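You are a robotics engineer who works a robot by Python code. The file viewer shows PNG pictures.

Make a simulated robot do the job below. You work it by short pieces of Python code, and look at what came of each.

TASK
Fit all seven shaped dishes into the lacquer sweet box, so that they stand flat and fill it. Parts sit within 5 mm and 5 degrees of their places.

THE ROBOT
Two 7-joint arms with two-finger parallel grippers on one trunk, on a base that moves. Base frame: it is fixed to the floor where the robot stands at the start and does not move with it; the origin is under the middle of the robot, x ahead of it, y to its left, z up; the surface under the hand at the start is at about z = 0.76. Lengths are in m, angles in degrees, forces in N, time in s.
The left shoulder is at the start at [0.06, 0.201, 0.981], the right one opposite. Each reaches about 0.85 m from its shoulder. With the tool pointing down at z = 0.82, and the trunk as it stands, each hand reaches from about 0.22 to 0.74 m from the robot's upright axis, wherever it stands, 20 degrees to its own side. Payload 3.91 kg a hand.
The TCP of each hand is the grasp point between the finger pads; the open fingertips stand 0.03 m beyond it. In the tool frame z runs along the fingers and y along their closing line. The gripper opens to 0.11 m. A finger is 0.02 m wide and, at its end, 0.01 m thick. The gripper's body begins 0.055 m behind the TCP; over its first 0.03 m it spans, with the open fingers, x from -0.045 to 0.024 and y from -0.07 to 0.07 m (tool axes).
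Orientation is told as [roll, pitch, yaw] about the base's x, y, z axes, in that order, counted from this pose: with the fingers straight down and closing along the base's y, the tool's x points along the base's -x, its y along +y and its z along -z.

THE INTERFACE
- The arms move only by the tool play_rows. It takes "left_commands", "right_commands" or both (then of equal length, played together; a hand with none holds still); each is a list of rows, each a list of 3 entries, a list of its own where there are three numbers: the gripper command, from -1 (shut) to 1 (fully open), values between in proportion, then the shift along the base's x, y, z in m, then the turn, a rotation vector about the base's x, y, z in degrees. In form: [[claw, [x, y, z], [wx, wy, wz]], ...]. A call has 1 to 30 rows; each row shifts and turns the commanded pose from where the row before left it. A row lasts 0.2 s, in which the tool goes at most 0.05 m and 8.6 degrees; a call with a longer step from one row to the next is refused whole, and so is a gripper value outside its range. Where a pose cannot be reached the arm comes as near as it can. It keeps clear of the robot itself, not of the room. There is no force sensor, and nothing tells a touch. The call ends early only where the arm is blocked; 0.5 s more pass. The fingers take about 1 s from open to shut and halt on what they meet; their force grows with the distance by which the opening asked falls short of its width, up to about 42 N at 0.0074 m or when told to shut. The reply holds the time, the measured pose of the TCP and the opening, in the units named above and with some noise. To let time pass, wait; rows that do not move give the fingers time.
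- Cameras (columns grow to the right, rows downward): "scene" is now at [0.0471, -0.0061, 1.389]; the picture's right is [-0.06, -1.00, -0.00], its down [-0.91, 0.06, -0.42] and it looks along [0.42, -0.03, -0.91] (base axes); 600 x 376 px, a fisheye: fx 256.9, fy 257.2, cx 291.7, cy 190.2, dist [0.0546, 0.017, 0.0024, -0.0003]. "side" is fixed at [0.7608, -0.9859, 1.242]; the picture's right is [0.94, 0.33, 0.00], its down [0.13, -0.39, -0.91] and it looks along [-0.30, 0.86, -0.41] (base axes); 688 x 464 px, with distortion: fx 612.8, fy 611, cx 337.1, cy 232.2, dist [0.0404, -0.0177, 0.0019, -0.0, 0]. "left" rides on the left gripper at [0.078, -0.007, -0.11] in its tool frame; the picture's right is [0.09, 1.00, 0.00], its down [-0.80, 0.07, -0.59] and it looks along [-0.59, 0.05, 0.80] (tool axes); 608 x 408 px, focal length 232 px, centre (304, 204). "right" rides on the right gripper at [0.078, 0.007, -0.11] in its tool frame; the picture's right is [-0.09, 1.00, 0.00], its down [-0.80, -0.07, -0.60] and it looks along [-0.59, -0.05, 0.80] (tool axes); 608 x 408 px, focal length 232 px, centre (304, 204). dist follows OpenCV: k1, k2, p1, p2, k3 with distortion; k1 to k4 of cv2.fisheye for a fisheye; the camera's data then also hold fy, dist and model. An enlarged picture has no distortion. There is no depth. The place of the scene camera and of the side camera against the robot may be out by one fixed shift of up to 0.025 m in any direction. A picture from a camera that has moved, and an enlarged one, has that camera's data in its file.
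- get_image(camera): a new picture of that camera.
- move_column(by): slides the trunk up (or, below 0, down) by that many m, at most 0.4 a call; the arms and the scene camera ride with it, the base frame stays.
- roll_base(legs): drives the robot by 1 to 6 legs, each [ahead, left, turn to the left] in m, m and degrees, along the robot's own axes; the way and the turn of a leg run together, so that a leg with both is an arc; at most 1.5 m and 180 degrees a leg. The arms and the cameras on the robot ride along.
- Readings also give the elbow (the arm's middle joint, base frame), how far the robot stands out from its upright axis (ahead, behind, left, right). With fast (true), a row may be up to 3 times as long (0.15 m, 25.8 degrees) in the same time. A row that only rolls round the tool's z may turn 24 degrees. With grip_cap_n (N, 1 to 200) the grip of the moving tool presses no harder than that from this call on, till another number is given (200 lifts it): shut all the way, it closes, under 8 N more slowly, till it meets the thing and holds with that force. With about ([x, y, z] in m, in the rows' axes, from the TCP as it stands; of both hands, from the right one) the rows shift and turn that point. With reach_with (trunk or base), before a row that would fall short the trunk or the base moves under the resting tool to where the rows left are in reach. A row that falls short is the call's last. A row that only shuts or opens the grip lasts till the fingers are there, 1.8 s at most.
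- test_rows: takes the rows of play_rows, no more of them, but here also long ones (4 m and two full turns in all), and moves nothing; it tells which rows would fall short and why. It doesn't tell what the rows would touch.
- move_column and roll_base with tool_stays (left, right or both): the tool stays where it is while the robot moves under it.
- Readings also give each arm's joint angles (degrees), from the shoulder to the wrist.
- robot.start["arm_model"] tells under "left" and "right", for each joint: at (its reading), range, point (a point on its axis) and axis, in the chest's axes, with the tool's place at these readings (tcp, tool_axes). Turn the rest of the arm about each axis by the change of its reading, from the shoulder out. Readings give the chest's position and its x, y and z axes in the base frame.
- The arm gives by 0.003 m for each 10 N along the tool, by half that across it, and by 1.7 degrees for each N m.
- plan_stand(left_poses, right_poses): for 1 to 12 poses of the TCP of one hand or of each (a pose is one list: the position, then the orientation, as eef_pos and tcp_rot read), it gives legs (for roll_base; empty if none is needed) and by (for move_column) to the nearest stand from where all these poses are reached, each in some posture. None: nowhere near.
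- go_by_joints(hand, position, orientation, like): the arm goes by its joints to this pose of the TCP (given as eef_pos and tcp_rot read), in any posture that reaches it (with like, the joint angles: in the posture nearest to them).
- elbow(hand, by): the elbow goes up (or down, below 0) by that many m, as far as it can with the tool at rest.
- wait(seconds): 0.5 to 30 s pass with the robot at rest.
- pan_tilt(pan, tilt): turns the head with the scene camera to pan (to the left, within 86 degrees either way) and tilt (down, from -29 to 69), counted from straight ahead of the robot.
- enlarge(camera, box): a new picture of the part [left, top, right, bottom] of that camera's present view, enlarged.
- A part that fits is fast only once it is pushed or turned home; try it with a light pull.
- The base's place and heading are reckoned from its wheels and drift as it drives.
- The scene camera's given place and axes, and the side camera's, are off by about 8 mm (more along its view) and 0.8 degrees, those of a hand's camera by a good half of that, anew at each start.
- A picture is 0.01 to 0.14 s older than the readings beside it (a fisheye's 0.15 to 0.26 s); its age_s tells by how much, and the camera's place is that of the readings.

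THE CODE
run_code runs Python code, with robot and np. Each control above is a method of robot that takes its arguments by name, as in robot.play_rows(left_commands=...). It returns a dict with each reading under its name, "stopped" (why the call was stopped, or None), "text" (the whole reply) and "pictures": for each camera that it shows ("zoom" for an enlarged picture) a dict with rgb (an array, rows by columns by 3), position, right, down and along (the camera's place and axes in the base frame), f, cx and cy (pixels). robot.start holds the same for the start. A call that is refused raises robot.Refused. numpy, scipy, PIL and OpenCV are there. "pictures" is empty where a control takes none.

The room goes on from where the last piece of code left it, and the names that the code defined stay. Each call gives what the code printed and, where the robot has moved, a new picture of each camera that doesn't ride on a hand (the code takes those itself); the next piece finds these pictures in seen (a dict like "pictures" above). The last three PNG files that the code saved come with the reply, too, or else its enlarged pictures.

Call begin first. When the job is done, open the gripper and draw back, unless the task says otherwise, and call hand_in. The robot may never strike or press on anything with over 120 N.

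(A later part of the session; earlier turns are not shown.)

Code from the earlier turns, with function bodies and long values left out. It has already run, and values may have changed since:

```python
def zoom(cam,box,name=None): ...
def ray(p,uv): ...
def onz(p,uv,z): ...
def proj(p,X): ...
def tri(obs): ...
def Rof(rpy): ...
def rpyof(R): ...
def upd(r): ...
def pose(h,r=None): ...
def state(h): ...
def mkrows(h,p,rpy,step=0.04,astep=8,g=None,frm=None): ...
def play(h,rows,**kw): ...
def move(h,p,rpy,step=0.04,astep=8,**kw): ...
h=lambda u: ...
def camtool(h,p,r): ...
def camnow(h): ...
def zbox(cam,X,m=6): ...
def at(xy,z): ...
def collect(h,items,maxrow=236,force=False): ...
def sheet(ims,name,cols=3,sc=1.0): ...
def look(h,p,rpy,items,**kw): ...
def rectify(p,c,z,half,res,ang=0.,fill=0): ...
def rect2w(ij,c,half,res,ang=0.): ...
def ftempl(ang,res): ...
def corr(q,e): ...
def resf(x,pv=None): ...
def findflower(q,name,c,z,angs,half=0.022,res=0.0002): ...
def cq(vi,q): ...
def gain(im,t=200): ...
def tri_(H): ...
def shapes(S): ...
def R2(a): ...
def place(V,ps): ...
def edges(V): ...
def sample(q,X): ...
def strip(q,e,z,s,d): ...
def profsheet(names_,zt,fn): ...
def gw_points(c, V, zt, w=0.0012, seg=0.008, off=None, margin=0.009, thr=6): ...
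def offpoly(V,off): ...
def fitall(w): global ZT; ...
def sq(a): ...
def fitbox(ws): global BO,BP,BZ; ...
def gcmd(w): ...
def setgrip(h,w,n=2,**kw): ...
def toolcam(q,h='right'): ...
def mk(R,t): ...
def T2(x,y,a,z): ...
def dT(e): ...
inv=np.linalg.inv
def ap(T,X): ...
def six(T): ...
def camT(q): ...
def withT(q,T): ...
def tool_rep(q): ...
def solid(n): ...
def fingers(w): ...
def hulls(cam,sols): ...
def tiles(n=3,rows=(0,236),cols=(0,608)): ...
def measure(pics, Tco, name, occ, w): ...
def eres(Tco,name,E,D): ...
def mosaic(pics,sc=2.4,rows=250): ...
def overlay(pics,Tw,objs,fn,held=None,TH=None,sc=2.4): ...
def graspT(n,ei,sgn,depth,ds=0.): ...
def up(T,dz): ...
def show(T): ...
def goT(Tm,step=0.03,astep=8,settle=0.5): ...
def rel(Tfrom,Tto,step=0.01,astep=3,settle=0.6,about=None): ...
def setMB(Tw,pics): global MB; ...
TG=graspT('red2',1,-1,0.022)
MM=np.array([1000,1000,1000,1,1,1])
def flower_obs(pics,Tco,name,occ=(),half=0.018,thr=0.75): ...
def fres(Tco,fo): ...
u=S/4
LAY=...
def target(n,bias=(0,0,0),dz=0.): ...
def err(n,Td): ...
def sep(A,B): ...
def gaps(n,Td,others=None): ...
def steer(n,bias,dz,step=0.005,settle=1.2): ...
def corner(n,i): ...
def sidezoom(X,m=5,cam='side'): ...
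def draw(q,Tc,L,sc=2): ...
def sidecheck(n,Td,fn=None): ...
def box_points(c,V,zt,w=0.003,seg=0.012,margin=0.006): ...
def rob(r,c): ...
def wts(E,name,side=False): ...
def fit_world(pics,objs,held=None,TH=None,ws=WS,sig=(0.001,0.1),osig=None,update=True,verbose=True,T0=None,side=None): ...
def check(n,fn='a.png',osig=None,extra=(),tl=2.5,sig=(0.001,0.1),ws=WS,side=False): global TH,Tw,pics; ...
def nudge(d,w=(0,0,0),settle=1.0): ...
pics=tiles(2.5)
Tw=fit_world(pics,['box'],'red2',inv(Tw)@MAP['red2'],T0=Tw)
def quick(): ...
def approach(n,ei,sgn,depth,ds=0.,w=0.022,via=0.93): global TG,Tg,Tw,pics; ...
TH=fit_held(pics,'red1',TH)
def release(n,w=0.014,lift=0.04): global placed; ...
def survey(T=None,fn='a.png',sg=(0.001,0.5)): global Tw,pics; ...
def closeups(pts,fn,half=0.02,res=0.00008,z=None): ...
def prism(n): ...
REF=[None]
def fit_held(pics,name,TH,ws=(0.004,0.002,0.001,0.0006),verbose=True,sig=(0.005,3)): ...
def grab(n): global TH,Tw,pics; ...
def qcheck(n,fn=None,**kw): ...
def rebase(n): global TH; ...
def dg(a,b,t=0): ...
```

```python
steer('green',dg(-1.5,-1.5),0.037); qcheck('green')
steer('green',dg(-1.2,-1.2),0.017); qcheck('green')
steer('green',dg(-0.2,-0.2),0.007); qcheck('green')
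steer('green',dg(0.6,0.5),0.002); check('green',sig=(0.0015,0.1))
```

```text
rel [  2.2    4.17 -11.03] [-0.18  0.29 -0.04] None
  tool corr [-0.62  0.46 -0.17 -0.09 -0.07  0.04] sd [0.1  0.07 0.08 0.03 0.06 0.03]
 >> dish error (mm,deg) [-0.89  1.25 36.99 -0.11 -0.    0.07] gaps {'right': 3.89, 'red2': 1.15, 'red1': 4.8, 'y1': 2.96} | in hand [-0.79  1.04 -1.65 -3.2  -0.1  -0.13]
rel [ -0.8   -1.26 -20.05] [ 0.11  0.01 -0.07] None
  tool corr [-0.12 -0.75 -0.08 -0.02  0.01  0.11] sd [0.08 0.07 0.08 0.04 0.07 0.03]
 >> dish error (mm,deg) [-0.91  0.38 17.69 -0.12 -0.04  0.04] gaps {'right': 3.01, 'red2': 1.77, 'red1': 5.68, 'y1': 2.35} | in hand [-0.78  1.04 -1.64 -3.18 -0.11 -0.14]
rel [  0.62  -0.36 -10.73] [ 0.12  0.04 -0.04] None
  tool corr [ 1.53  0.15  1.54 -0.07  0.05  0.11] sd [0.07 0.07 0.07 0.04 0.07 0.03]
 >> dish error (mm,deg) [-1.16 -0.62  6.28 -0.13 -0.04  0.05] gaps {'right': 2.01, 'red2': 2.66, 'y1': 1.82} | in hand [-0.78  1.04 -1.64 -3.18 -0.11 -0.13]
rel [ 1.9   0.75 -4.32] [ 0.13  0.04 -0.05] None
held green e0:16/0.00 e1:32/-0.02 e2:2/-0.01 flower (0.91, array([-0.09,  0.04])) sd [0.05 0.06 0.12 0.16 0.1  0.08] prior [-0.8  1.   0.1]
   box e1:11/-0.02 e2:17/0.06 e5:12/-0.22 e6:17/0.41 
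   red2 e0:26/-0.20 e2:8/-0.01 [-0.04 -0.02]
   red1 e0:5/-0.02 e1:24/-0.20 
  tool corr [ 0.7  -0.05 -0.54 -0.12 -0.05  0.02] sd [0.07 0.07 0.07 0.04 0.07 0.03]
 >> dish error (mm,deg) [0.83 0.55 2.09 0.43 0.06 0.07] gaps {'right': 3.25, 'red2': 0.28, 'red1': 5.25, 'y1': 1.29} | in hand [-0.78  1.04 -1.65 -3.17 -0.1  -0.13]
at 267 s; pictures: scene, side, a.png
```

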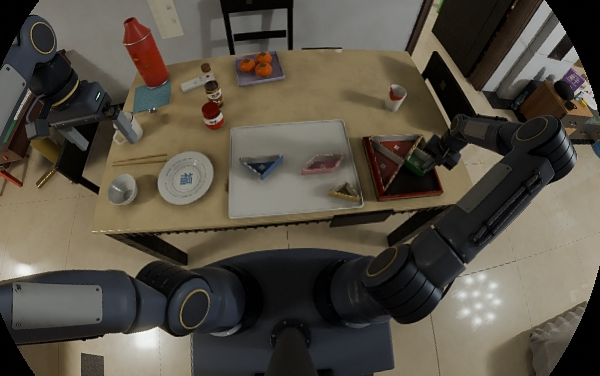

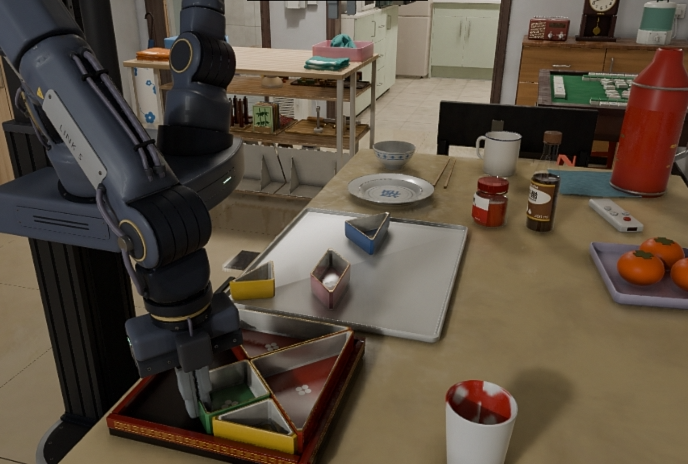

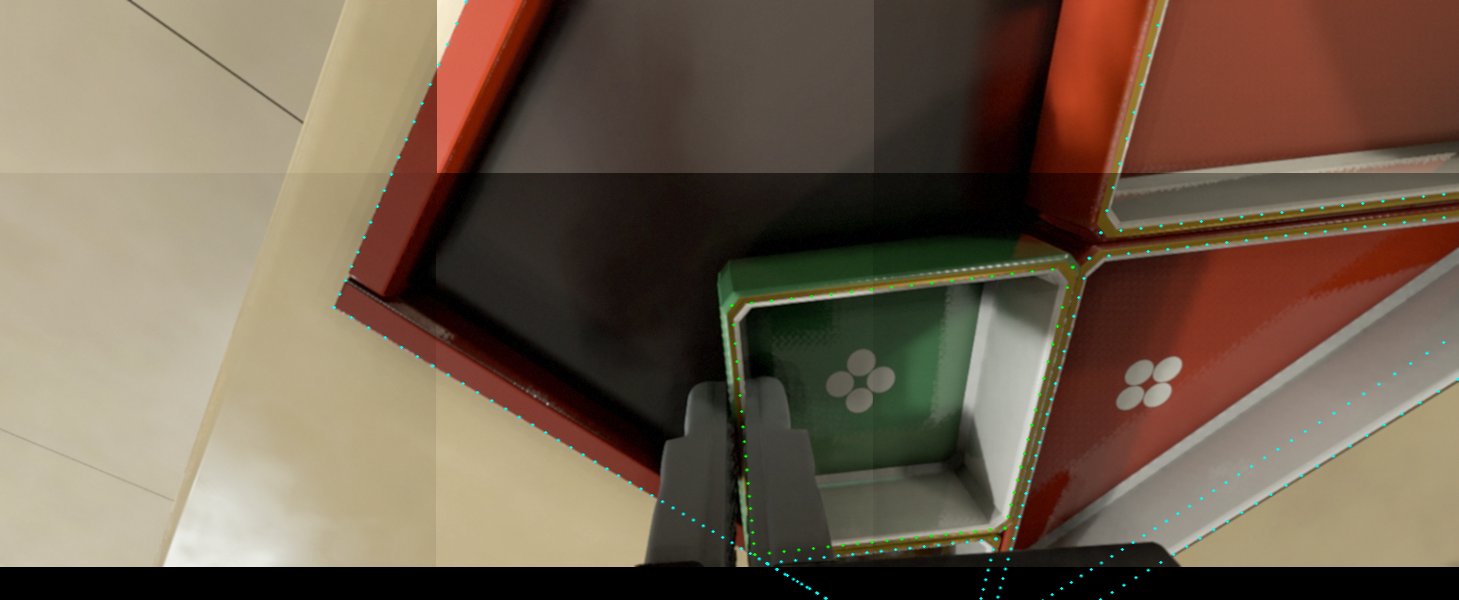

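```python
steer('green',dg(0.9,0.5),-0.0005); qcheck('green')
release('green'); survey()
```

```text
rel [ 0.13 -0.17 -2.41] [-0.43 -0.07 -0.07] None
  tool corr [-1.04  0.19  1.19 -0.11 -0.08  0.02] sd [0.07 0.05 0.06 0.03 0.07 0.03]
 >> dish error (mm,deg) [ 1.77 -0.13 -0.32 -0.05  0.11 -0.42] gaps {'right': 2.54, 'red2': -0.05, 'y1': 0.07} | in hand [-0.79  1.01 -1.57 -3.06 -0.11 -0.12]
open 0.0142
right t 274.8 pos [0.484, -0.4251, 0.9634] rot [0.3, 18.0, 2.1] w 0.0142 q [29.0, 41.7, 17.6, 65.6, -35.1, 89.0, -7.9] stopped None
   box e0:1/-0.02 e1:40/0.01 e2:19/0.03 e5:38/-0.07 e6:16/0.29 
   red2 e0:36/-0.02 e1:47/-0.03 e2:60/-0.02 
   red1 e0:47/0.03 e1:32/0.01 e2:29/0.03 
   y1 e0:13/0.05 e1:12/0.09 e2:6/0.16 [0.03 0.  ]
   green e0:22/-0.03 e1:38/0.01 e2:18/-0.04 e3:14/0.02 [-0.03 -0.08]
  tool corr [-0.13  0.15 -1.05 -0.07  0.08 -0.07] sd [0.21 0.24 0.11 0.05 0.05 0.05]
   red2 moved [ 0.05  0.32 -0.04] sd [0.1  0.16 0.06]
   red1 moved [0.24 0.01 0.03] sd [0.11 0.11 0.06]
   y1 moved [-0.09  0.21 -0.11] sd [0.13 0.15 0.1 ]
   green moved [-0.3   0.11  0.16] sd [0.09 0.12 0.09]
red2 [-0.44  0.72  0.04] {'far': 0.99, 'red1': 0.48, 'y1': 1.09, 'green': 0.22}
red1 [0.83 0.65 0.  ] {'left': -0.03, 'red2': 0.48}
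y1 [ 0.52  0.23 -0.23] {'right': 0.66, 'red2': 1.09, 'green': 0.59}
green [ 1.64  0.16 -0.26] {'right': 2.86, 'red2': 0.22, 'y1': 0.59}
at 277 s; pictures: scene, side, a.png
```

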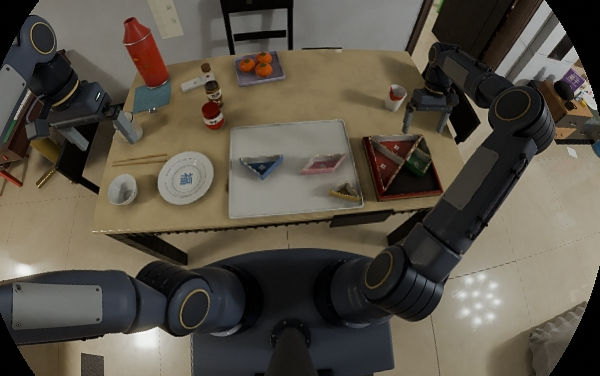

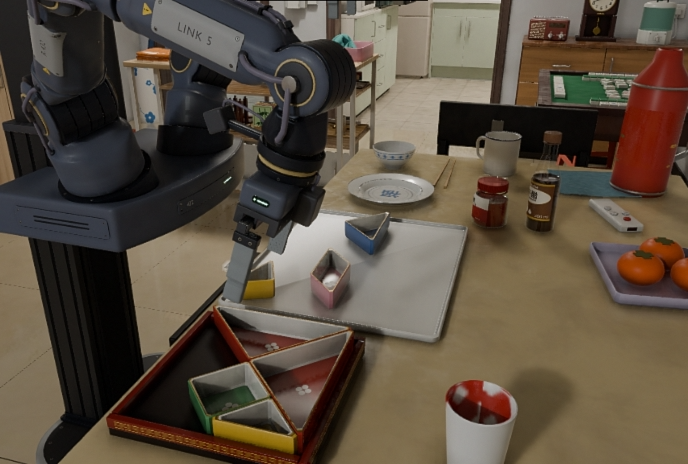

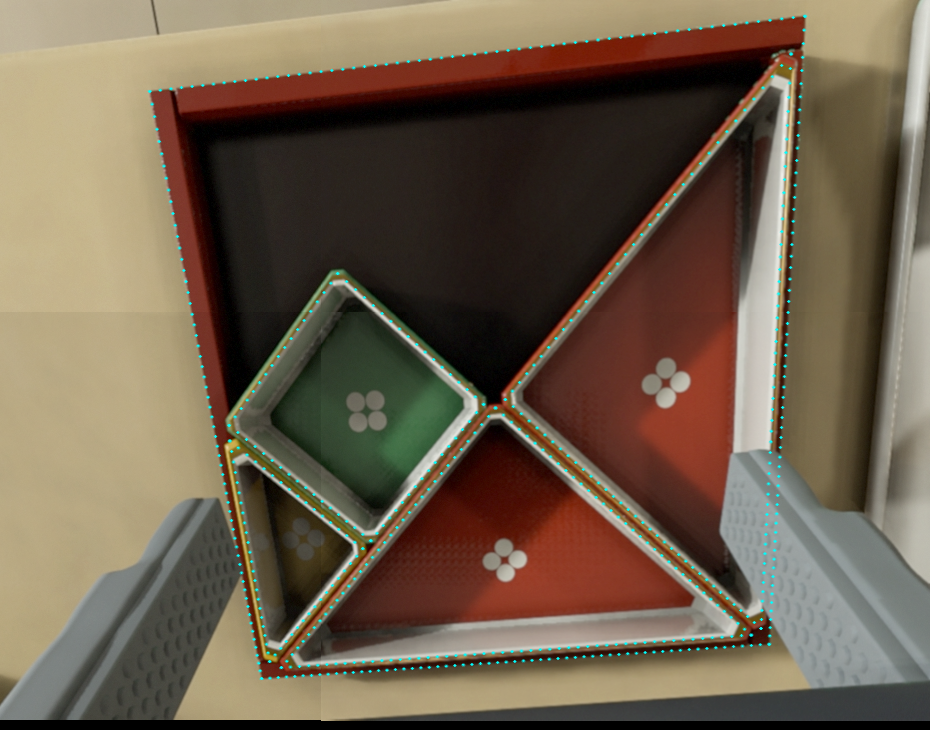

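```python
REF[0]=None
goT(mk(Rof([0,0,30]),[0.43,-0.30,0.94]))
approach('y2',2,1,0.020,w=0.020)
```

```text
right t 279.4 pos [0.4298, -0.2992, 0.9397] rot [0.1, -0.1, 30.0] w 0.1101 q [31.2, 25.8, 27.5, 105.5, -39.1, 55.7, -12.5] stopped None
grasp [ 0.3461 -0.1881  0.8088  0.      0.     71.7864]
right t 283.6 pos [0.3455, -0.1863, 0.9315] rot [0.0, 0.2, 71.7] w 0.0199 q [24.5, 23.2, 38.1, 125.4, -45.8, 51.0, -25.6] stopped None
right t 286.5 pos [0.3414, -0.1898, 0.8395] rot [0.3, -0.2, 71.7] w 0.0199 q [21.1, 37.7, 26.1, 127.8, -66.9, 39.0, -10.3] stopped None
   pink e2:2/-0.09 e3:3/-0.01 
   y2 e0:19/0.03 e1:2/-0.03 e2:23/-0.00 
  tool corr [ 0.05  0.78 -0.54  0.01 -0.   -0.  ] sd [0.23 0.25 0.23 0.08 0.1  0.07]
   y2 moved [-0.11  0.31 -0.01] sd [0.21 0.18 0.08]
tool vs hover [ 1.43  2.3   2.16 -0.17 -0.24  0.04]
at 287 s; pictures: scene, side, a.png
```

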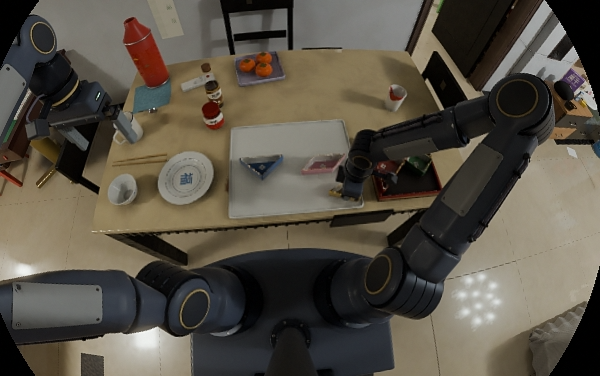

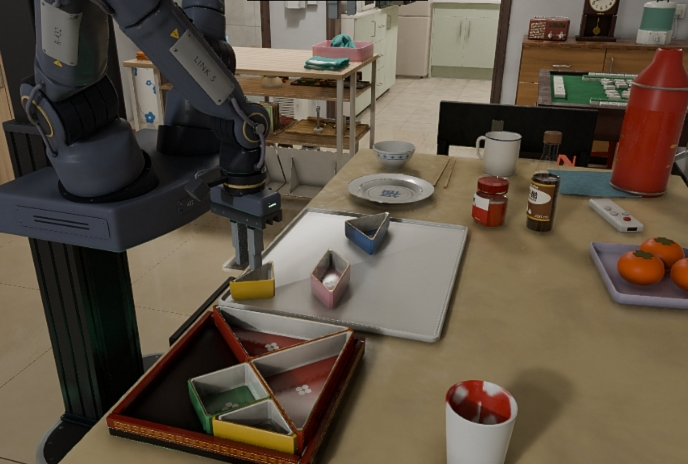

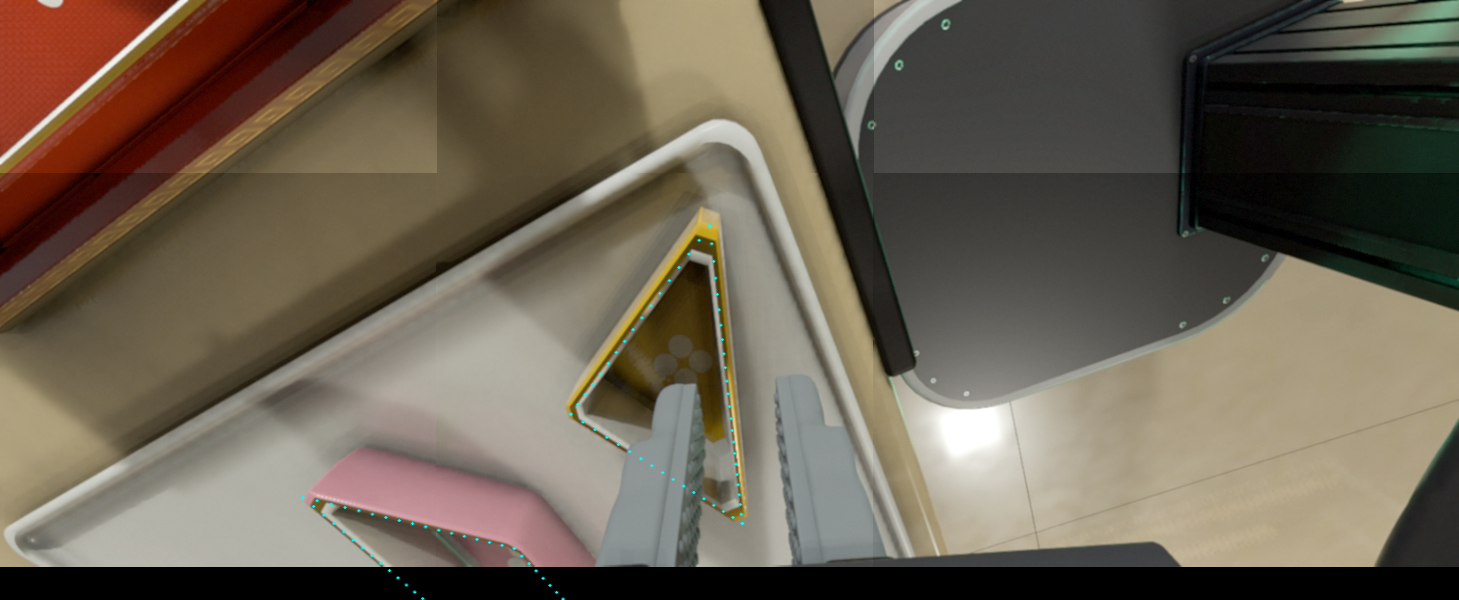

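```python
grab('y2'); rebase('y2')
```

```text
rel [  2.64   0.64 -29.84] [-0.28 -0.09  0.04] None
tool in grasp frame [-0.43 -0.8  -1.07 -0.34  0.18 -0.06]
rel [-0.89 -0.16 -1.07] [ 0.06 -0.38 -0.06] None
tool in grasp frame [-0.54 -0.29  0.55  0.21  0.11 -0.06]
width 0.003
rel [ 0.  0. 15.] [0. 0. 0.] None
right t 295.7 pos [0.346, -0.1872, 0.8229] rot [0.0, 0.2, 71.7] w 0.003 q [19.3, 40.5, 23.1, 127.1, -70.8, 37.5, -7.0] stopped None
held y2 e0:17/-0.01 e1:3/-0.01 e2:8/-0.01 flower None sd [0.06 0.08 0.19 0.14 0.37 0.1 ] prior [-1.  -0.1 -0.4]
held vs plan [ 0.07  0.35  0.33 -0.05 -0.89 -0.14]
rebased [ 0.03  0.3   0.22 -0.08 -0.83 -0.18]
at 296 s; pictures: scene, side, a.png
```

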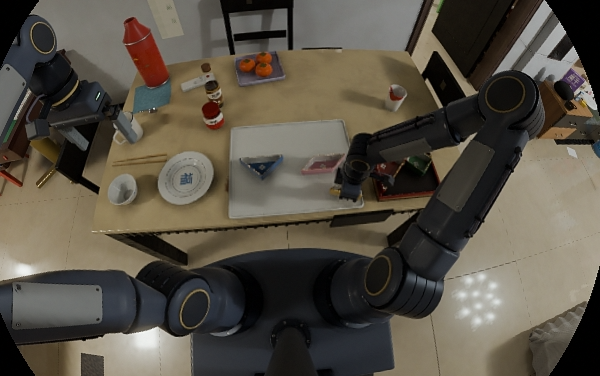

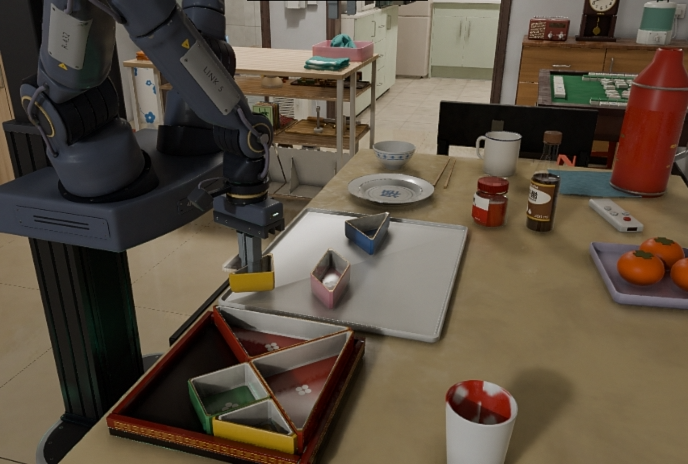

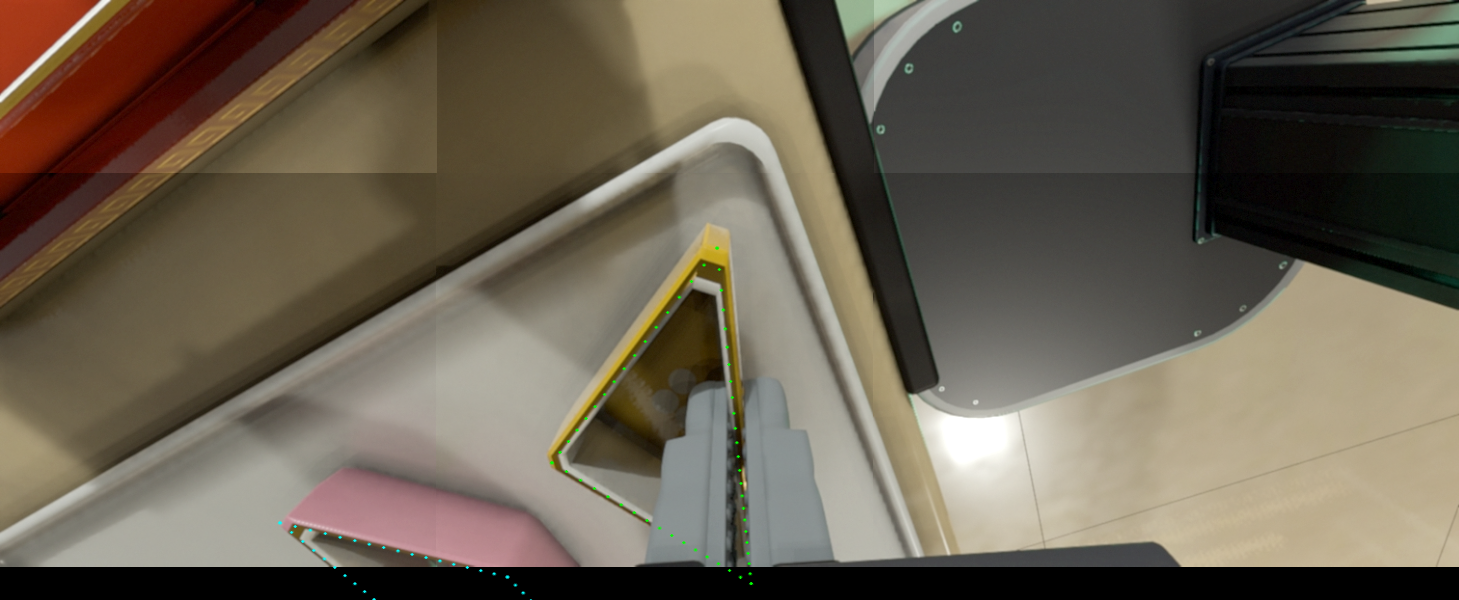

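```python
rel(Tw,up(Tw,0.06),step=0.012)
goT(target('y2',(-2,0,0),0.055)@inv(TH),step=0.02,astep=5,settle=1.2)
check('y2',sig=(0.0015,0.1))
```

```text
rel [ 0.  0. 60.] [0. 0. 0.] None
right t 302.0 pos [0.3985, -0.4217, 0.8721] rot [-1.1, -0.3, 91.8] w 0.003 q [57.1, 32.0, 35.0, 103.7, -48.5, 49.0, -87.2] stopped None
held y2 e0:17/0.00 e1:3/-0.00 e2:8/0.00 flower None sd [0.07 0.08 0.19 0.14 0.36 0.1 ] prior [ 0.3  0.2 -0. ]
   box e1:58/-0.08 e5:58/-0.08 
   red2 e0:38/-0.02 e1:46/0.04 e2:47/0.00 
   red1 e1:34/-0.06 
   y1 e0:10/0.00 e1:8/-0.18 [0.13 0.02]
   green e0:36/-0.00 e1:22/0.02 e2:12/-0.04 e3:9/-0.07 [-0.02 -0.05]
  tool corr [-0.8  -0.97  0.96 -0.11 -0.1   0.08] sd [0.08 0.05 0.09 0.03 0.04 0.02]
 >> dish error (mm,deg) [-2.82 -0.74 56.17  0.45  0.51 -0.03] gaps {'red1': 5.04, 'green': 3.88} | in hand [-0.25  0.35 -0.   -0.1  -1.6  -0.11]
at 302 s; pictures: scene, side, a.png
```

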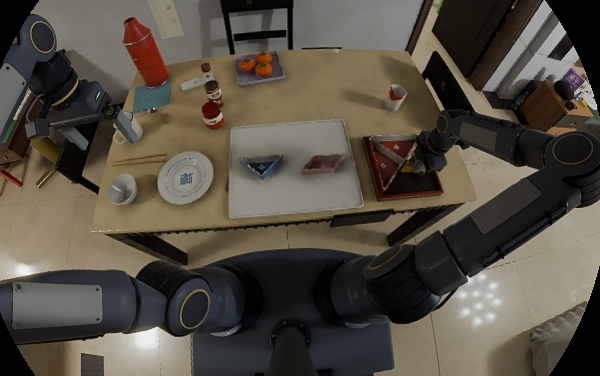

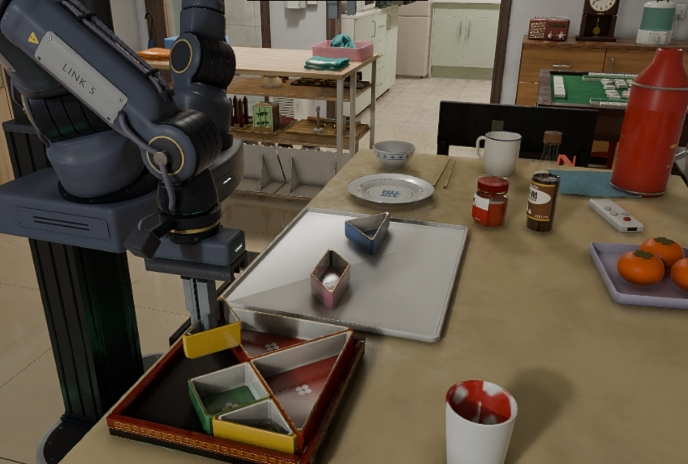

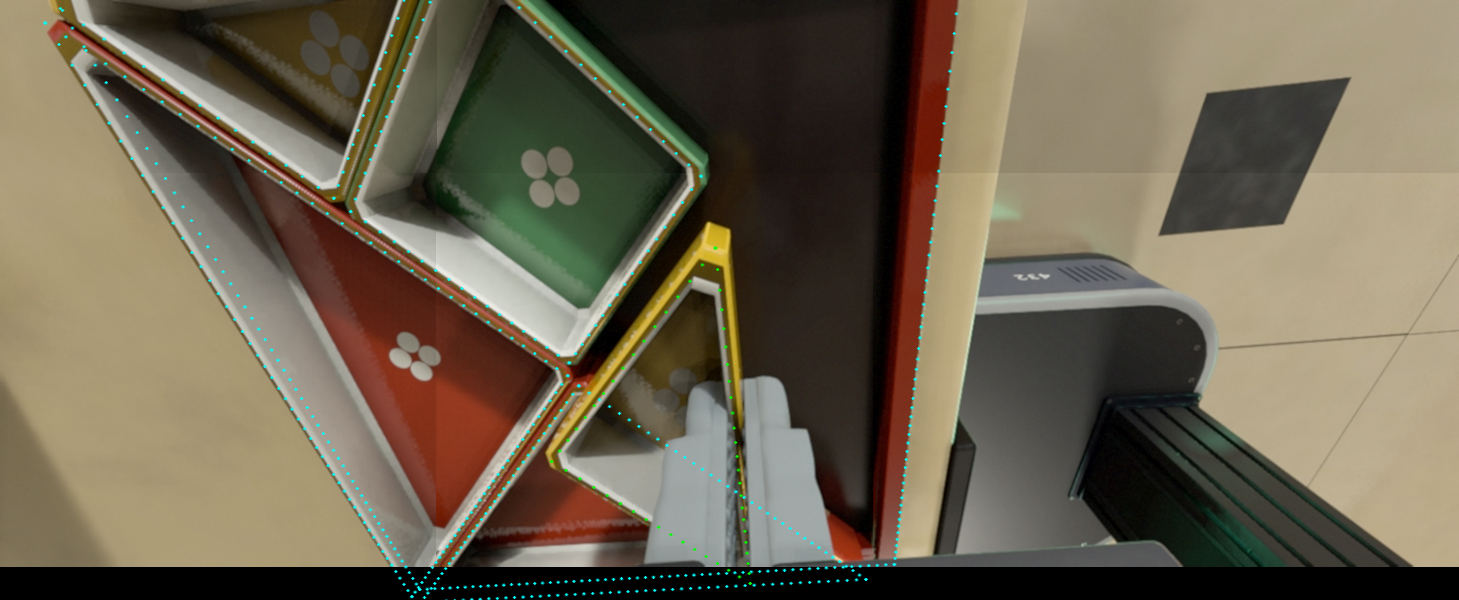

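```python
steer('y2',(-1,0,0),0.036); qcheck('y2')
steer('y2',(-0.5,0,0),0.016); qcheck('y2')
steer('y2',(0.8,0,0),0.007); qcheck('y2')
steer('y2',(1.6,0,0),0.0025); check('y2',sig=(0.0015,0.1))
```

```text
rel [  1.71   0.86 -20.32] [-0.44 -0.52  0.03] None
  tool corr [-1.03 -0.73  0.21 -0.06 -0.02 -0.  ] sd [0.07 0.04 0.08 0.03 0.04 0.02]
 >> dish error (mm,deg) [-1.37 -0.1  36.15 -0.08  0.53 -0.03] gaps {'red1': 3.55, 'green': 3.31} | in hand [-0.37  0.34 -0.11 -0.1  -1.96 -0.09]
rel [  0.77   0.1  -20.31] [ 0.09 -0.53  0.03] None
  tool corr [-1.07  0.47  1.12 -0.02  0.01 -0.02] sd [0.06 0.04 0.08 0.03 0.05 0.03]
 >> dish error (mm,deg) [ 0.94 -0.53 15.49 -0.11  0.06 -0.  ] gaps {'red2': 4.27, 'red1': 2.25, 'green': 1.34} | in hand [-0.48  0.35 -0.19 -0.11 -2.28 -0.1 ]
rel [-0.17  0.5  -8.51] [ 0.11 -0.06  0.  ] None
  tool corr [ 0.07  0.09  0.52 -0.04  0.    0.07] sd [0.06 0.04 0.08 0.03 0.05 0.03]
 >> dish error (mm,deg) [ 0.53 -0.05  6.52 -0.11  0.34 -0.01] gaps {'red2': 4.68, 'red1': 2.2, 'green': 1.99} | in hand [-0.57  0.36 -0.27 -0.11 -2.56 -0.11]
rel [ 1.01  0.06 -4.12] [ 0.12 -0.34  0.01] None
held y2 e0:17/-0.01 e1:3/-0.01 e2:8/0.00 flower None sd [0.07 0.08 0.19 0.14 0.35 0.1 ] prior [ 0.3  0.2 -0. ]
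   box e1:31/-0.03 e5:37/-0.04 
   red2 e0:14/-0.04 e1:15/0.00 e2:22/0.01 [0.02 0.02]
   red1 e1:10/-0.16 
   y1 e0:6/-0.02 e1:7/-0.23 
   green e0:21/-0.05 e1:22/-0.03 e2:9/-0.06 e3:9/-0.10 [-0.02 -0.06]
  tool corr [-0.07 -0.31 -0.33 -0.15 -0.    0.07] sd [0.06 0.04 0.08 0.03 0.05 0.03]
 >> dish error (mm,deg) [ 1.44  0.57  2.34 -0.12  0.54  0.  ] gaps {'red2': 3.78, 'red1': 1.12, 'green': 1.79} | in hand [-0.64  0.36 -0.33 -0.11 -2.78 -0.1 ]
at 311 s; pictures: scene, side, a.png
```

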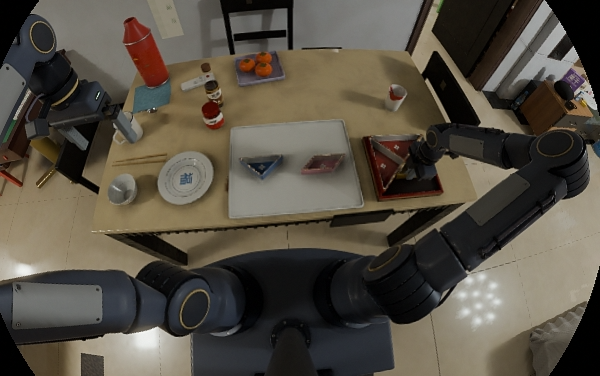

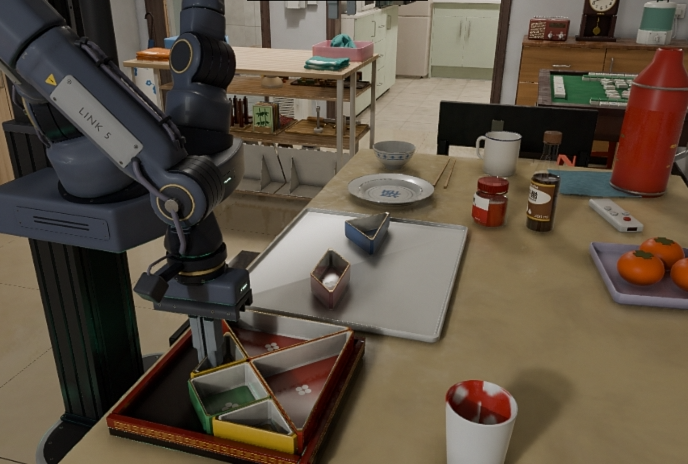

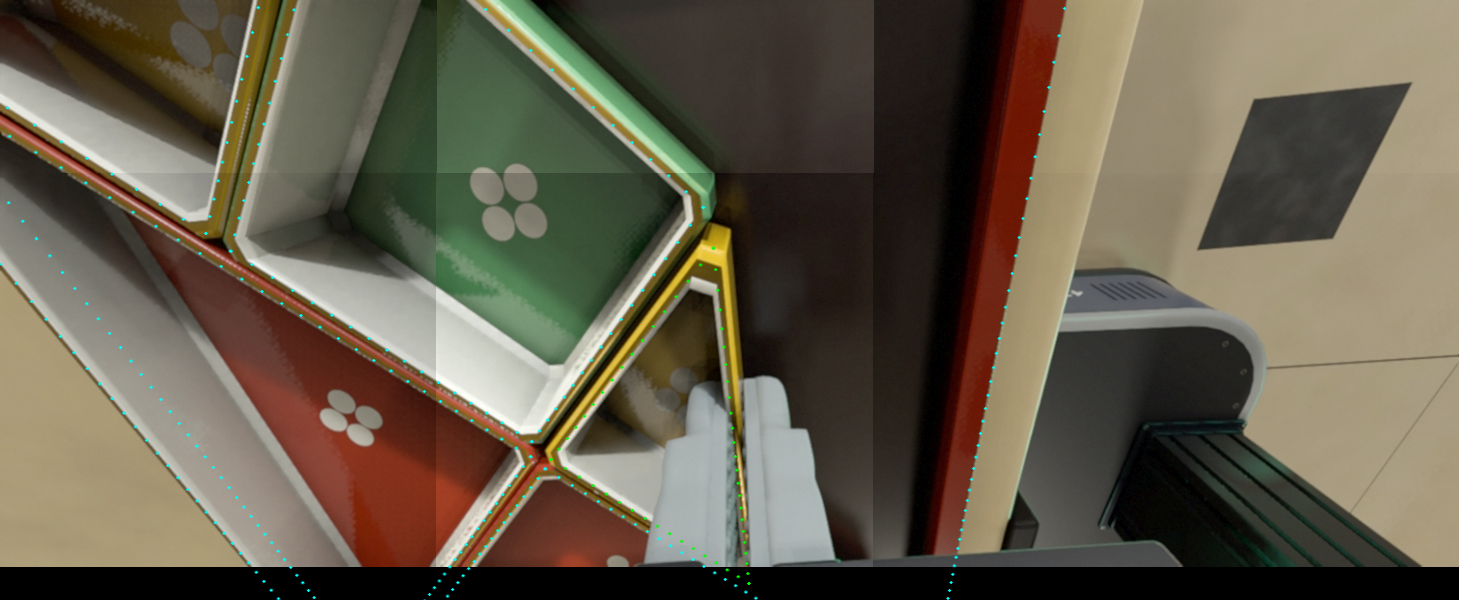

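```python
steer('y2',(1.4,0.2,0),-0.0005); qcheck('y2')
release('y2'); survey()
```

```text
rel [-0.12 -0.4  -3.  ] [ 0.13 -0.53 -0.  ] None
  tool corr [-1.77  0.35 -0.13 -0.14 -0.01 -0.05] sd [0.06 0.04 0.08 0.03 0.05 0.03]
 >> dish error (mm,deg) [ 1.46  0.93  0.54 -0.1   0.03  0.01] gaps {'red2': 3.75, 'red1': 0.86, 'green': 1.99} | in hand [-0.71  0.33 -0.38 -0.1  -2.99 -0.1 ]
open 0.0138
right t 319.7 pos [0.4818, -0.4226, 0.965] rot [-0.1, 18.4, 2.0] w 0.0138 q [29.3, 41.5, 18.4, 66.1, -35.8, 89.2, -7.3] stopped None
   box e0:1/-0.10 e1:40/0.01 e2:18/-0.02 e5:38/-0.07 e6:15/0.27 
   red2 e0:36/0.00 e1:46/-0.00 
   red1 e0:49/0.00 e1:34/-0.02 e2:29/-0.01 
   y1 e0:13/0.05 e1:12/0.08 e2:6/0.14 [0.03 0.01]
   green e0:22/-0.05 e1:38/-0.01 e2:18/-0.06 e3:14/-0.01 [-0.02 -0.08]
   y2 e0:34/0.13 e1:32/0.10 e2:32/0.24 [ 0.08 -0.08]
  tool corr [-1.9  -0.13 -0.25 -0.11  0.12  0.01] sd [0.25 0.24 0.11 0.05 0.06 0.05]
   red2 moved [-0.06 -0.01  0.04] sd [0.11 0.16 0.07]
   red1 moved [-0.05  0.09  0.04] sd [0.11 0.12 0.06]
   y1 moved [-0.05 -0.09  0.02] sd [0.13 0.14 0.11]
   green moved [-0.06 -0.04  0.01] sd [0.09 0.13 0.09]
   y2 moved [-0.18  0.16  0.14] sd [0.1  0.1  0.11]
red2 [-0.5   0.7   0.08] {'far': 0.98, 'red1': 0.48, 'y1': 1.1, 'green': 0.18, 'y2': 3.51}
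red1 [0.74 0.59 0.05] {'left': -0.06, 'red2': 0.48, 'y2': 0.72}
y1 [ 0.43  0.28 -0.21] {'right': 0.73, 'red2': 1.1, 'green': 0.55}
green [ 1.56  0.18 -0.25] {'right': 2.87, 'red2': 0.18, 'y1': 0.55, 'y2': 1.61}
y2 [1.64 0.77 0.15] {'red2': 3.51, 'red1': 0.72, 'green': 1.61}
at 322 s; pictures: scene, side, a.png
```

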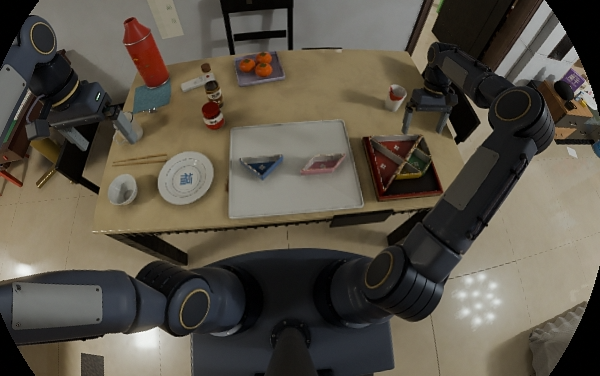

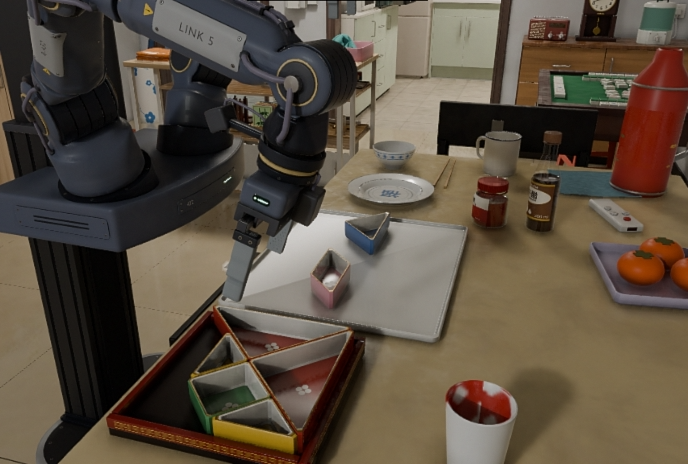

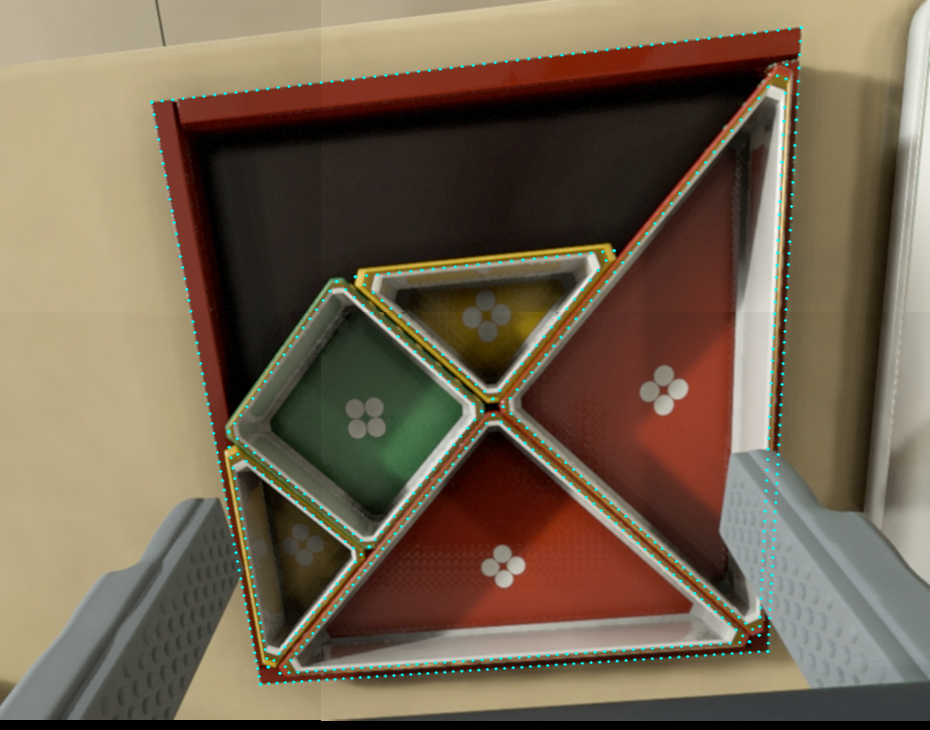

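```python
REF[0]=None
goT(mk(Rof([0,0,40]),[0.44,-0.30,0.94]))
approach('pink',1,1,0.0168,w=0.020)
```

```text
right t 324.5 pos [0.4399, -0.3006, 0.9409] rot [0.3, -0.2, 39.8] w 0.1098 q [32.6, 27.6, 29.8, 103.0, -39.9, 57.5, -22.3] stopped None
grasp [ 0.4406 -0.1386  0.812   0.      0.     91.777 ]
right t 329.1 pos [0.4407, -0.1397, 0.9304] rot [0.0, 0.3, 91.7] w 0.0202 q [16.2, 39.3, 38.7, 105.2, -50.7, 61.5, -42.0] stopped None
right t 331.8 pos [0.4381, -0.1385, 0.8405] rot [-0.3, -0.2, 91.5] w 0.0202 q [15.9, 49.5, 31.4, 107.5, -62.2, 50.7, -34.7] stopped None
   pink e1:16/0.00 e2:20/0.00 e3:54/-0.00 
  tool corr [-0.15  0.44 -0.72 -0.    0.   -0.03] sd [0.31 0.3  0.25 0.1  0.1  0.08]
   pink moved [ 0.04 -0.01 -0.03] sd [0.29 0.29 0.08]
tool vs hover [ 1.37  1.4   0.55  0.4  -0.14  0.05]
at 332 s; pictures: scene, side, a.png
```

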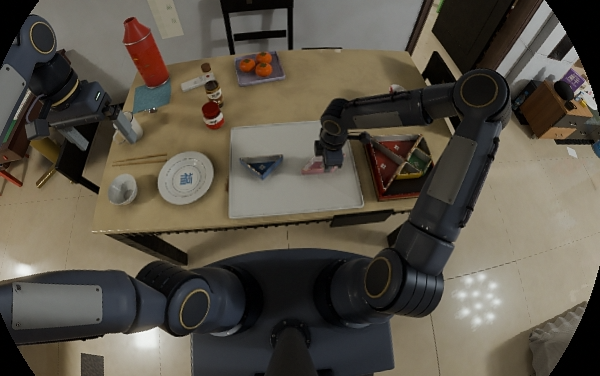

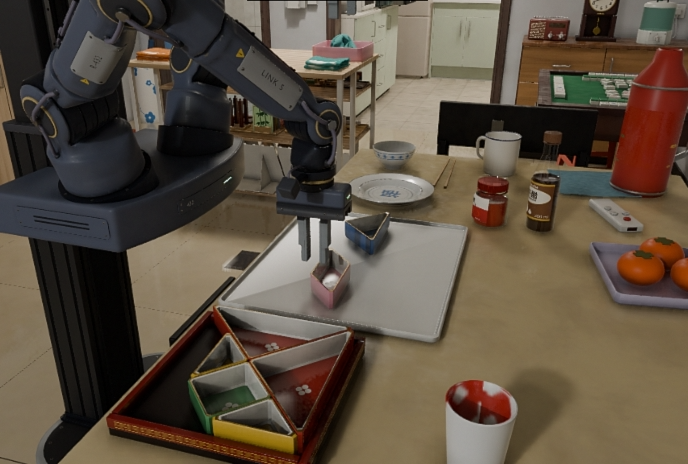

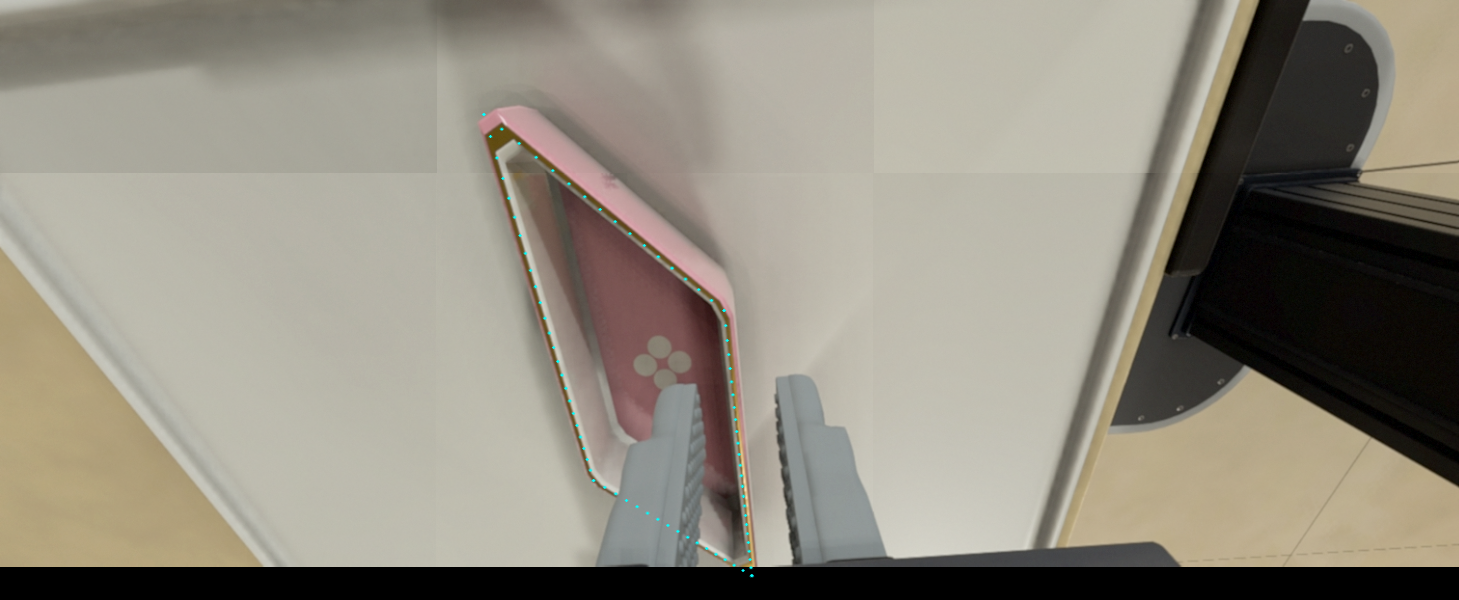

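```python
grab('pink'); rebase('pink')
```

```text
rel [  1.36   1.41 -28.25] [-0.15  0.39  0.05] None
tool in grasp frame [-0.59  0.51  0.63 -0.29 -0.05  0.03]
width 0.0028
rel [ 0.  0. 15.] [0. 0. 0.] None
right t 339.4 pos [0.44, -0.1378, 0.8267] rot [0.3, 0.0, 91.6] w 0.0028 q [15.2, 51.6, 29.8, 106.5, -63.0, 49.7, -34.2] stopped None
held pink e2:24/-0.01 e3:50/-0.01 flower (0.89, array([0.01, 0.02])) sd [0.12 0.06 0.2  0.15 0.26 0.08] prior [-1.9 -0.2  0.3]
held vs plan [ 0.03 -0.25  0.57 -0.    0.24 -0.04]
rebased [ 0.01 -0.21  0.58 -0.05  0.14 -0.08]
at 339 s; pictures: scene, side, a.png
```

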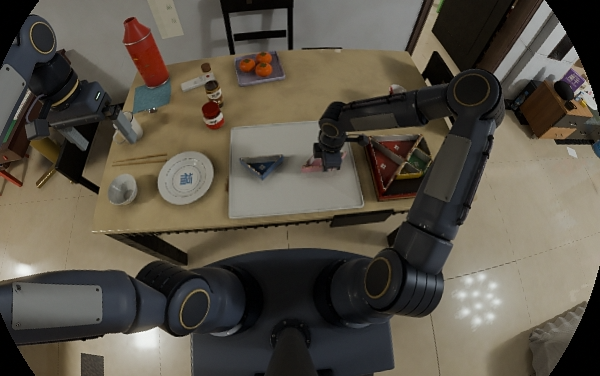

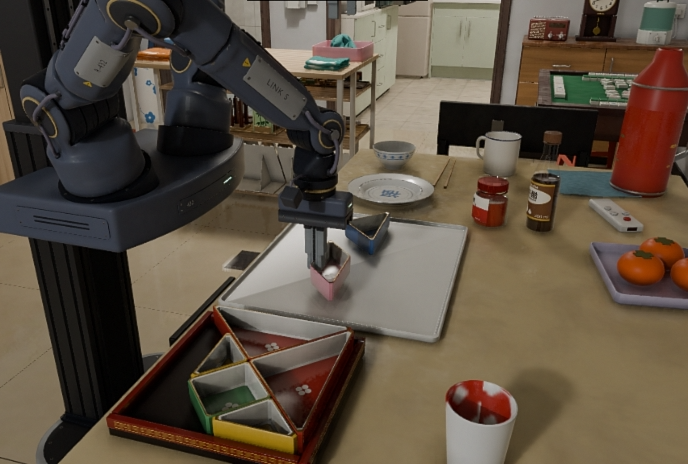

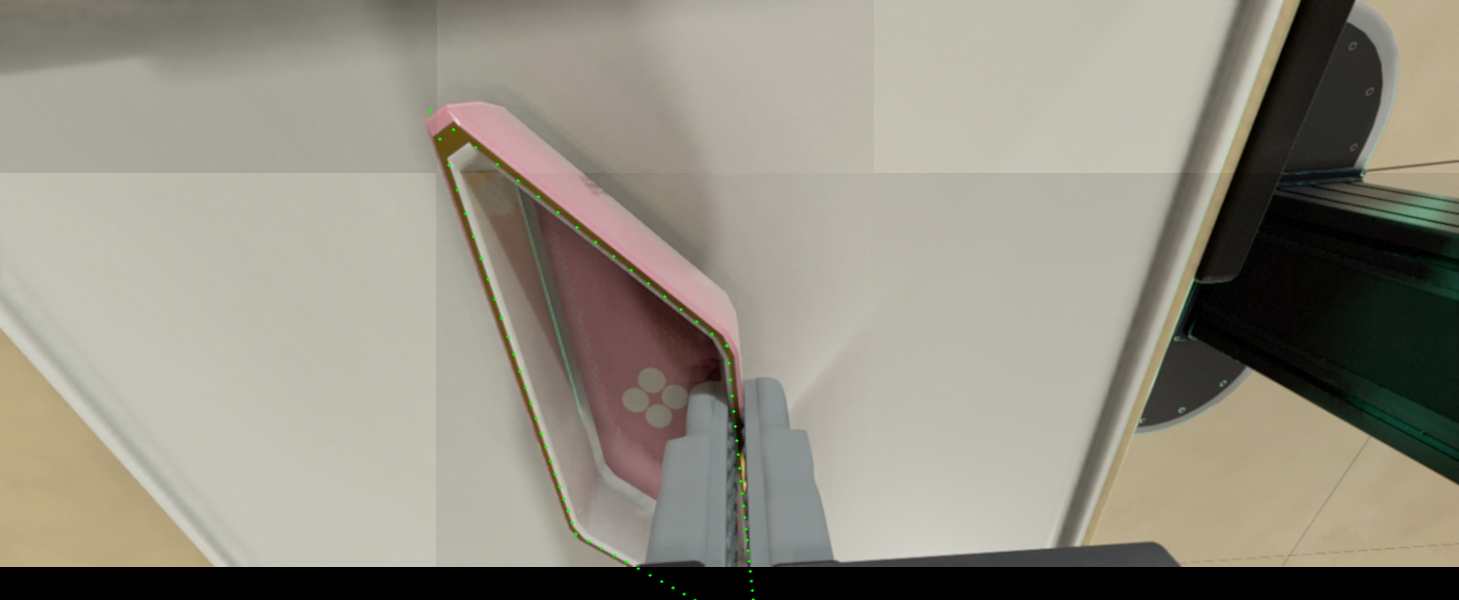

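```python
rel(Tw,up(Tw,0.06),step=0.012)
goT(target('pink',(1.2,-2,0),0.055)@inv(TH),step=0.02,astep=5,settle=1.2)
check('pink',sig=(0.0015,0.1))
```

```text
rel [ 0.  0. 60.] [0. 0. 0.] None
right t 346.0 pos [0.3451, -0.3935, 0.8735] rot [-0.1, -0.1, 91.6] w 0.0028 q [60.5, 25.7, 35.9, 115.7, -49.6, 44.1, -83.3] stopped None
held pink e2:24/-0.01 e3:50/0.00 flower (0.87, array([-0.03, -0.01])) sd [0.12 0.06 0.2  0.15 0.26 0.08] prior [ 0.  -0.1  0.1]
   box e1:19/-0.06 e5:19/-0.25 
   red2 e0:31/-0.05 e1:21/0.04 e2:34/0.01 [0.   0.06]
   red1 e0:14/0.09 e1:29/-0.15 
   y1 e0:1/-0.01 e1:3/-0.21 
   green e0:19/-0.05 e1:13/-0.10 e2:2/-0.06 e3:4/-0.06 [ 0.03 -0.06]
   y2 e0:10/-0.08 e1:18/0.18 
  tool corr [-0.25  1.08  0.35  0.05 -0.    0.  ] sd [0.1  0.05 0.12 0.03 0.04 0.02]
 >> dish error (mm,deg) [ 0.59 -0.05 54.55  0.1   0.61 -0.09] gaps {'near': 0.81, 'red1': 1.87, 'y2': 2.4} | in hand [ 0.19 -0.21  0.34 -0.04  0.74 -0.08]
at 346 s; pictures: scene, side, a.png
```

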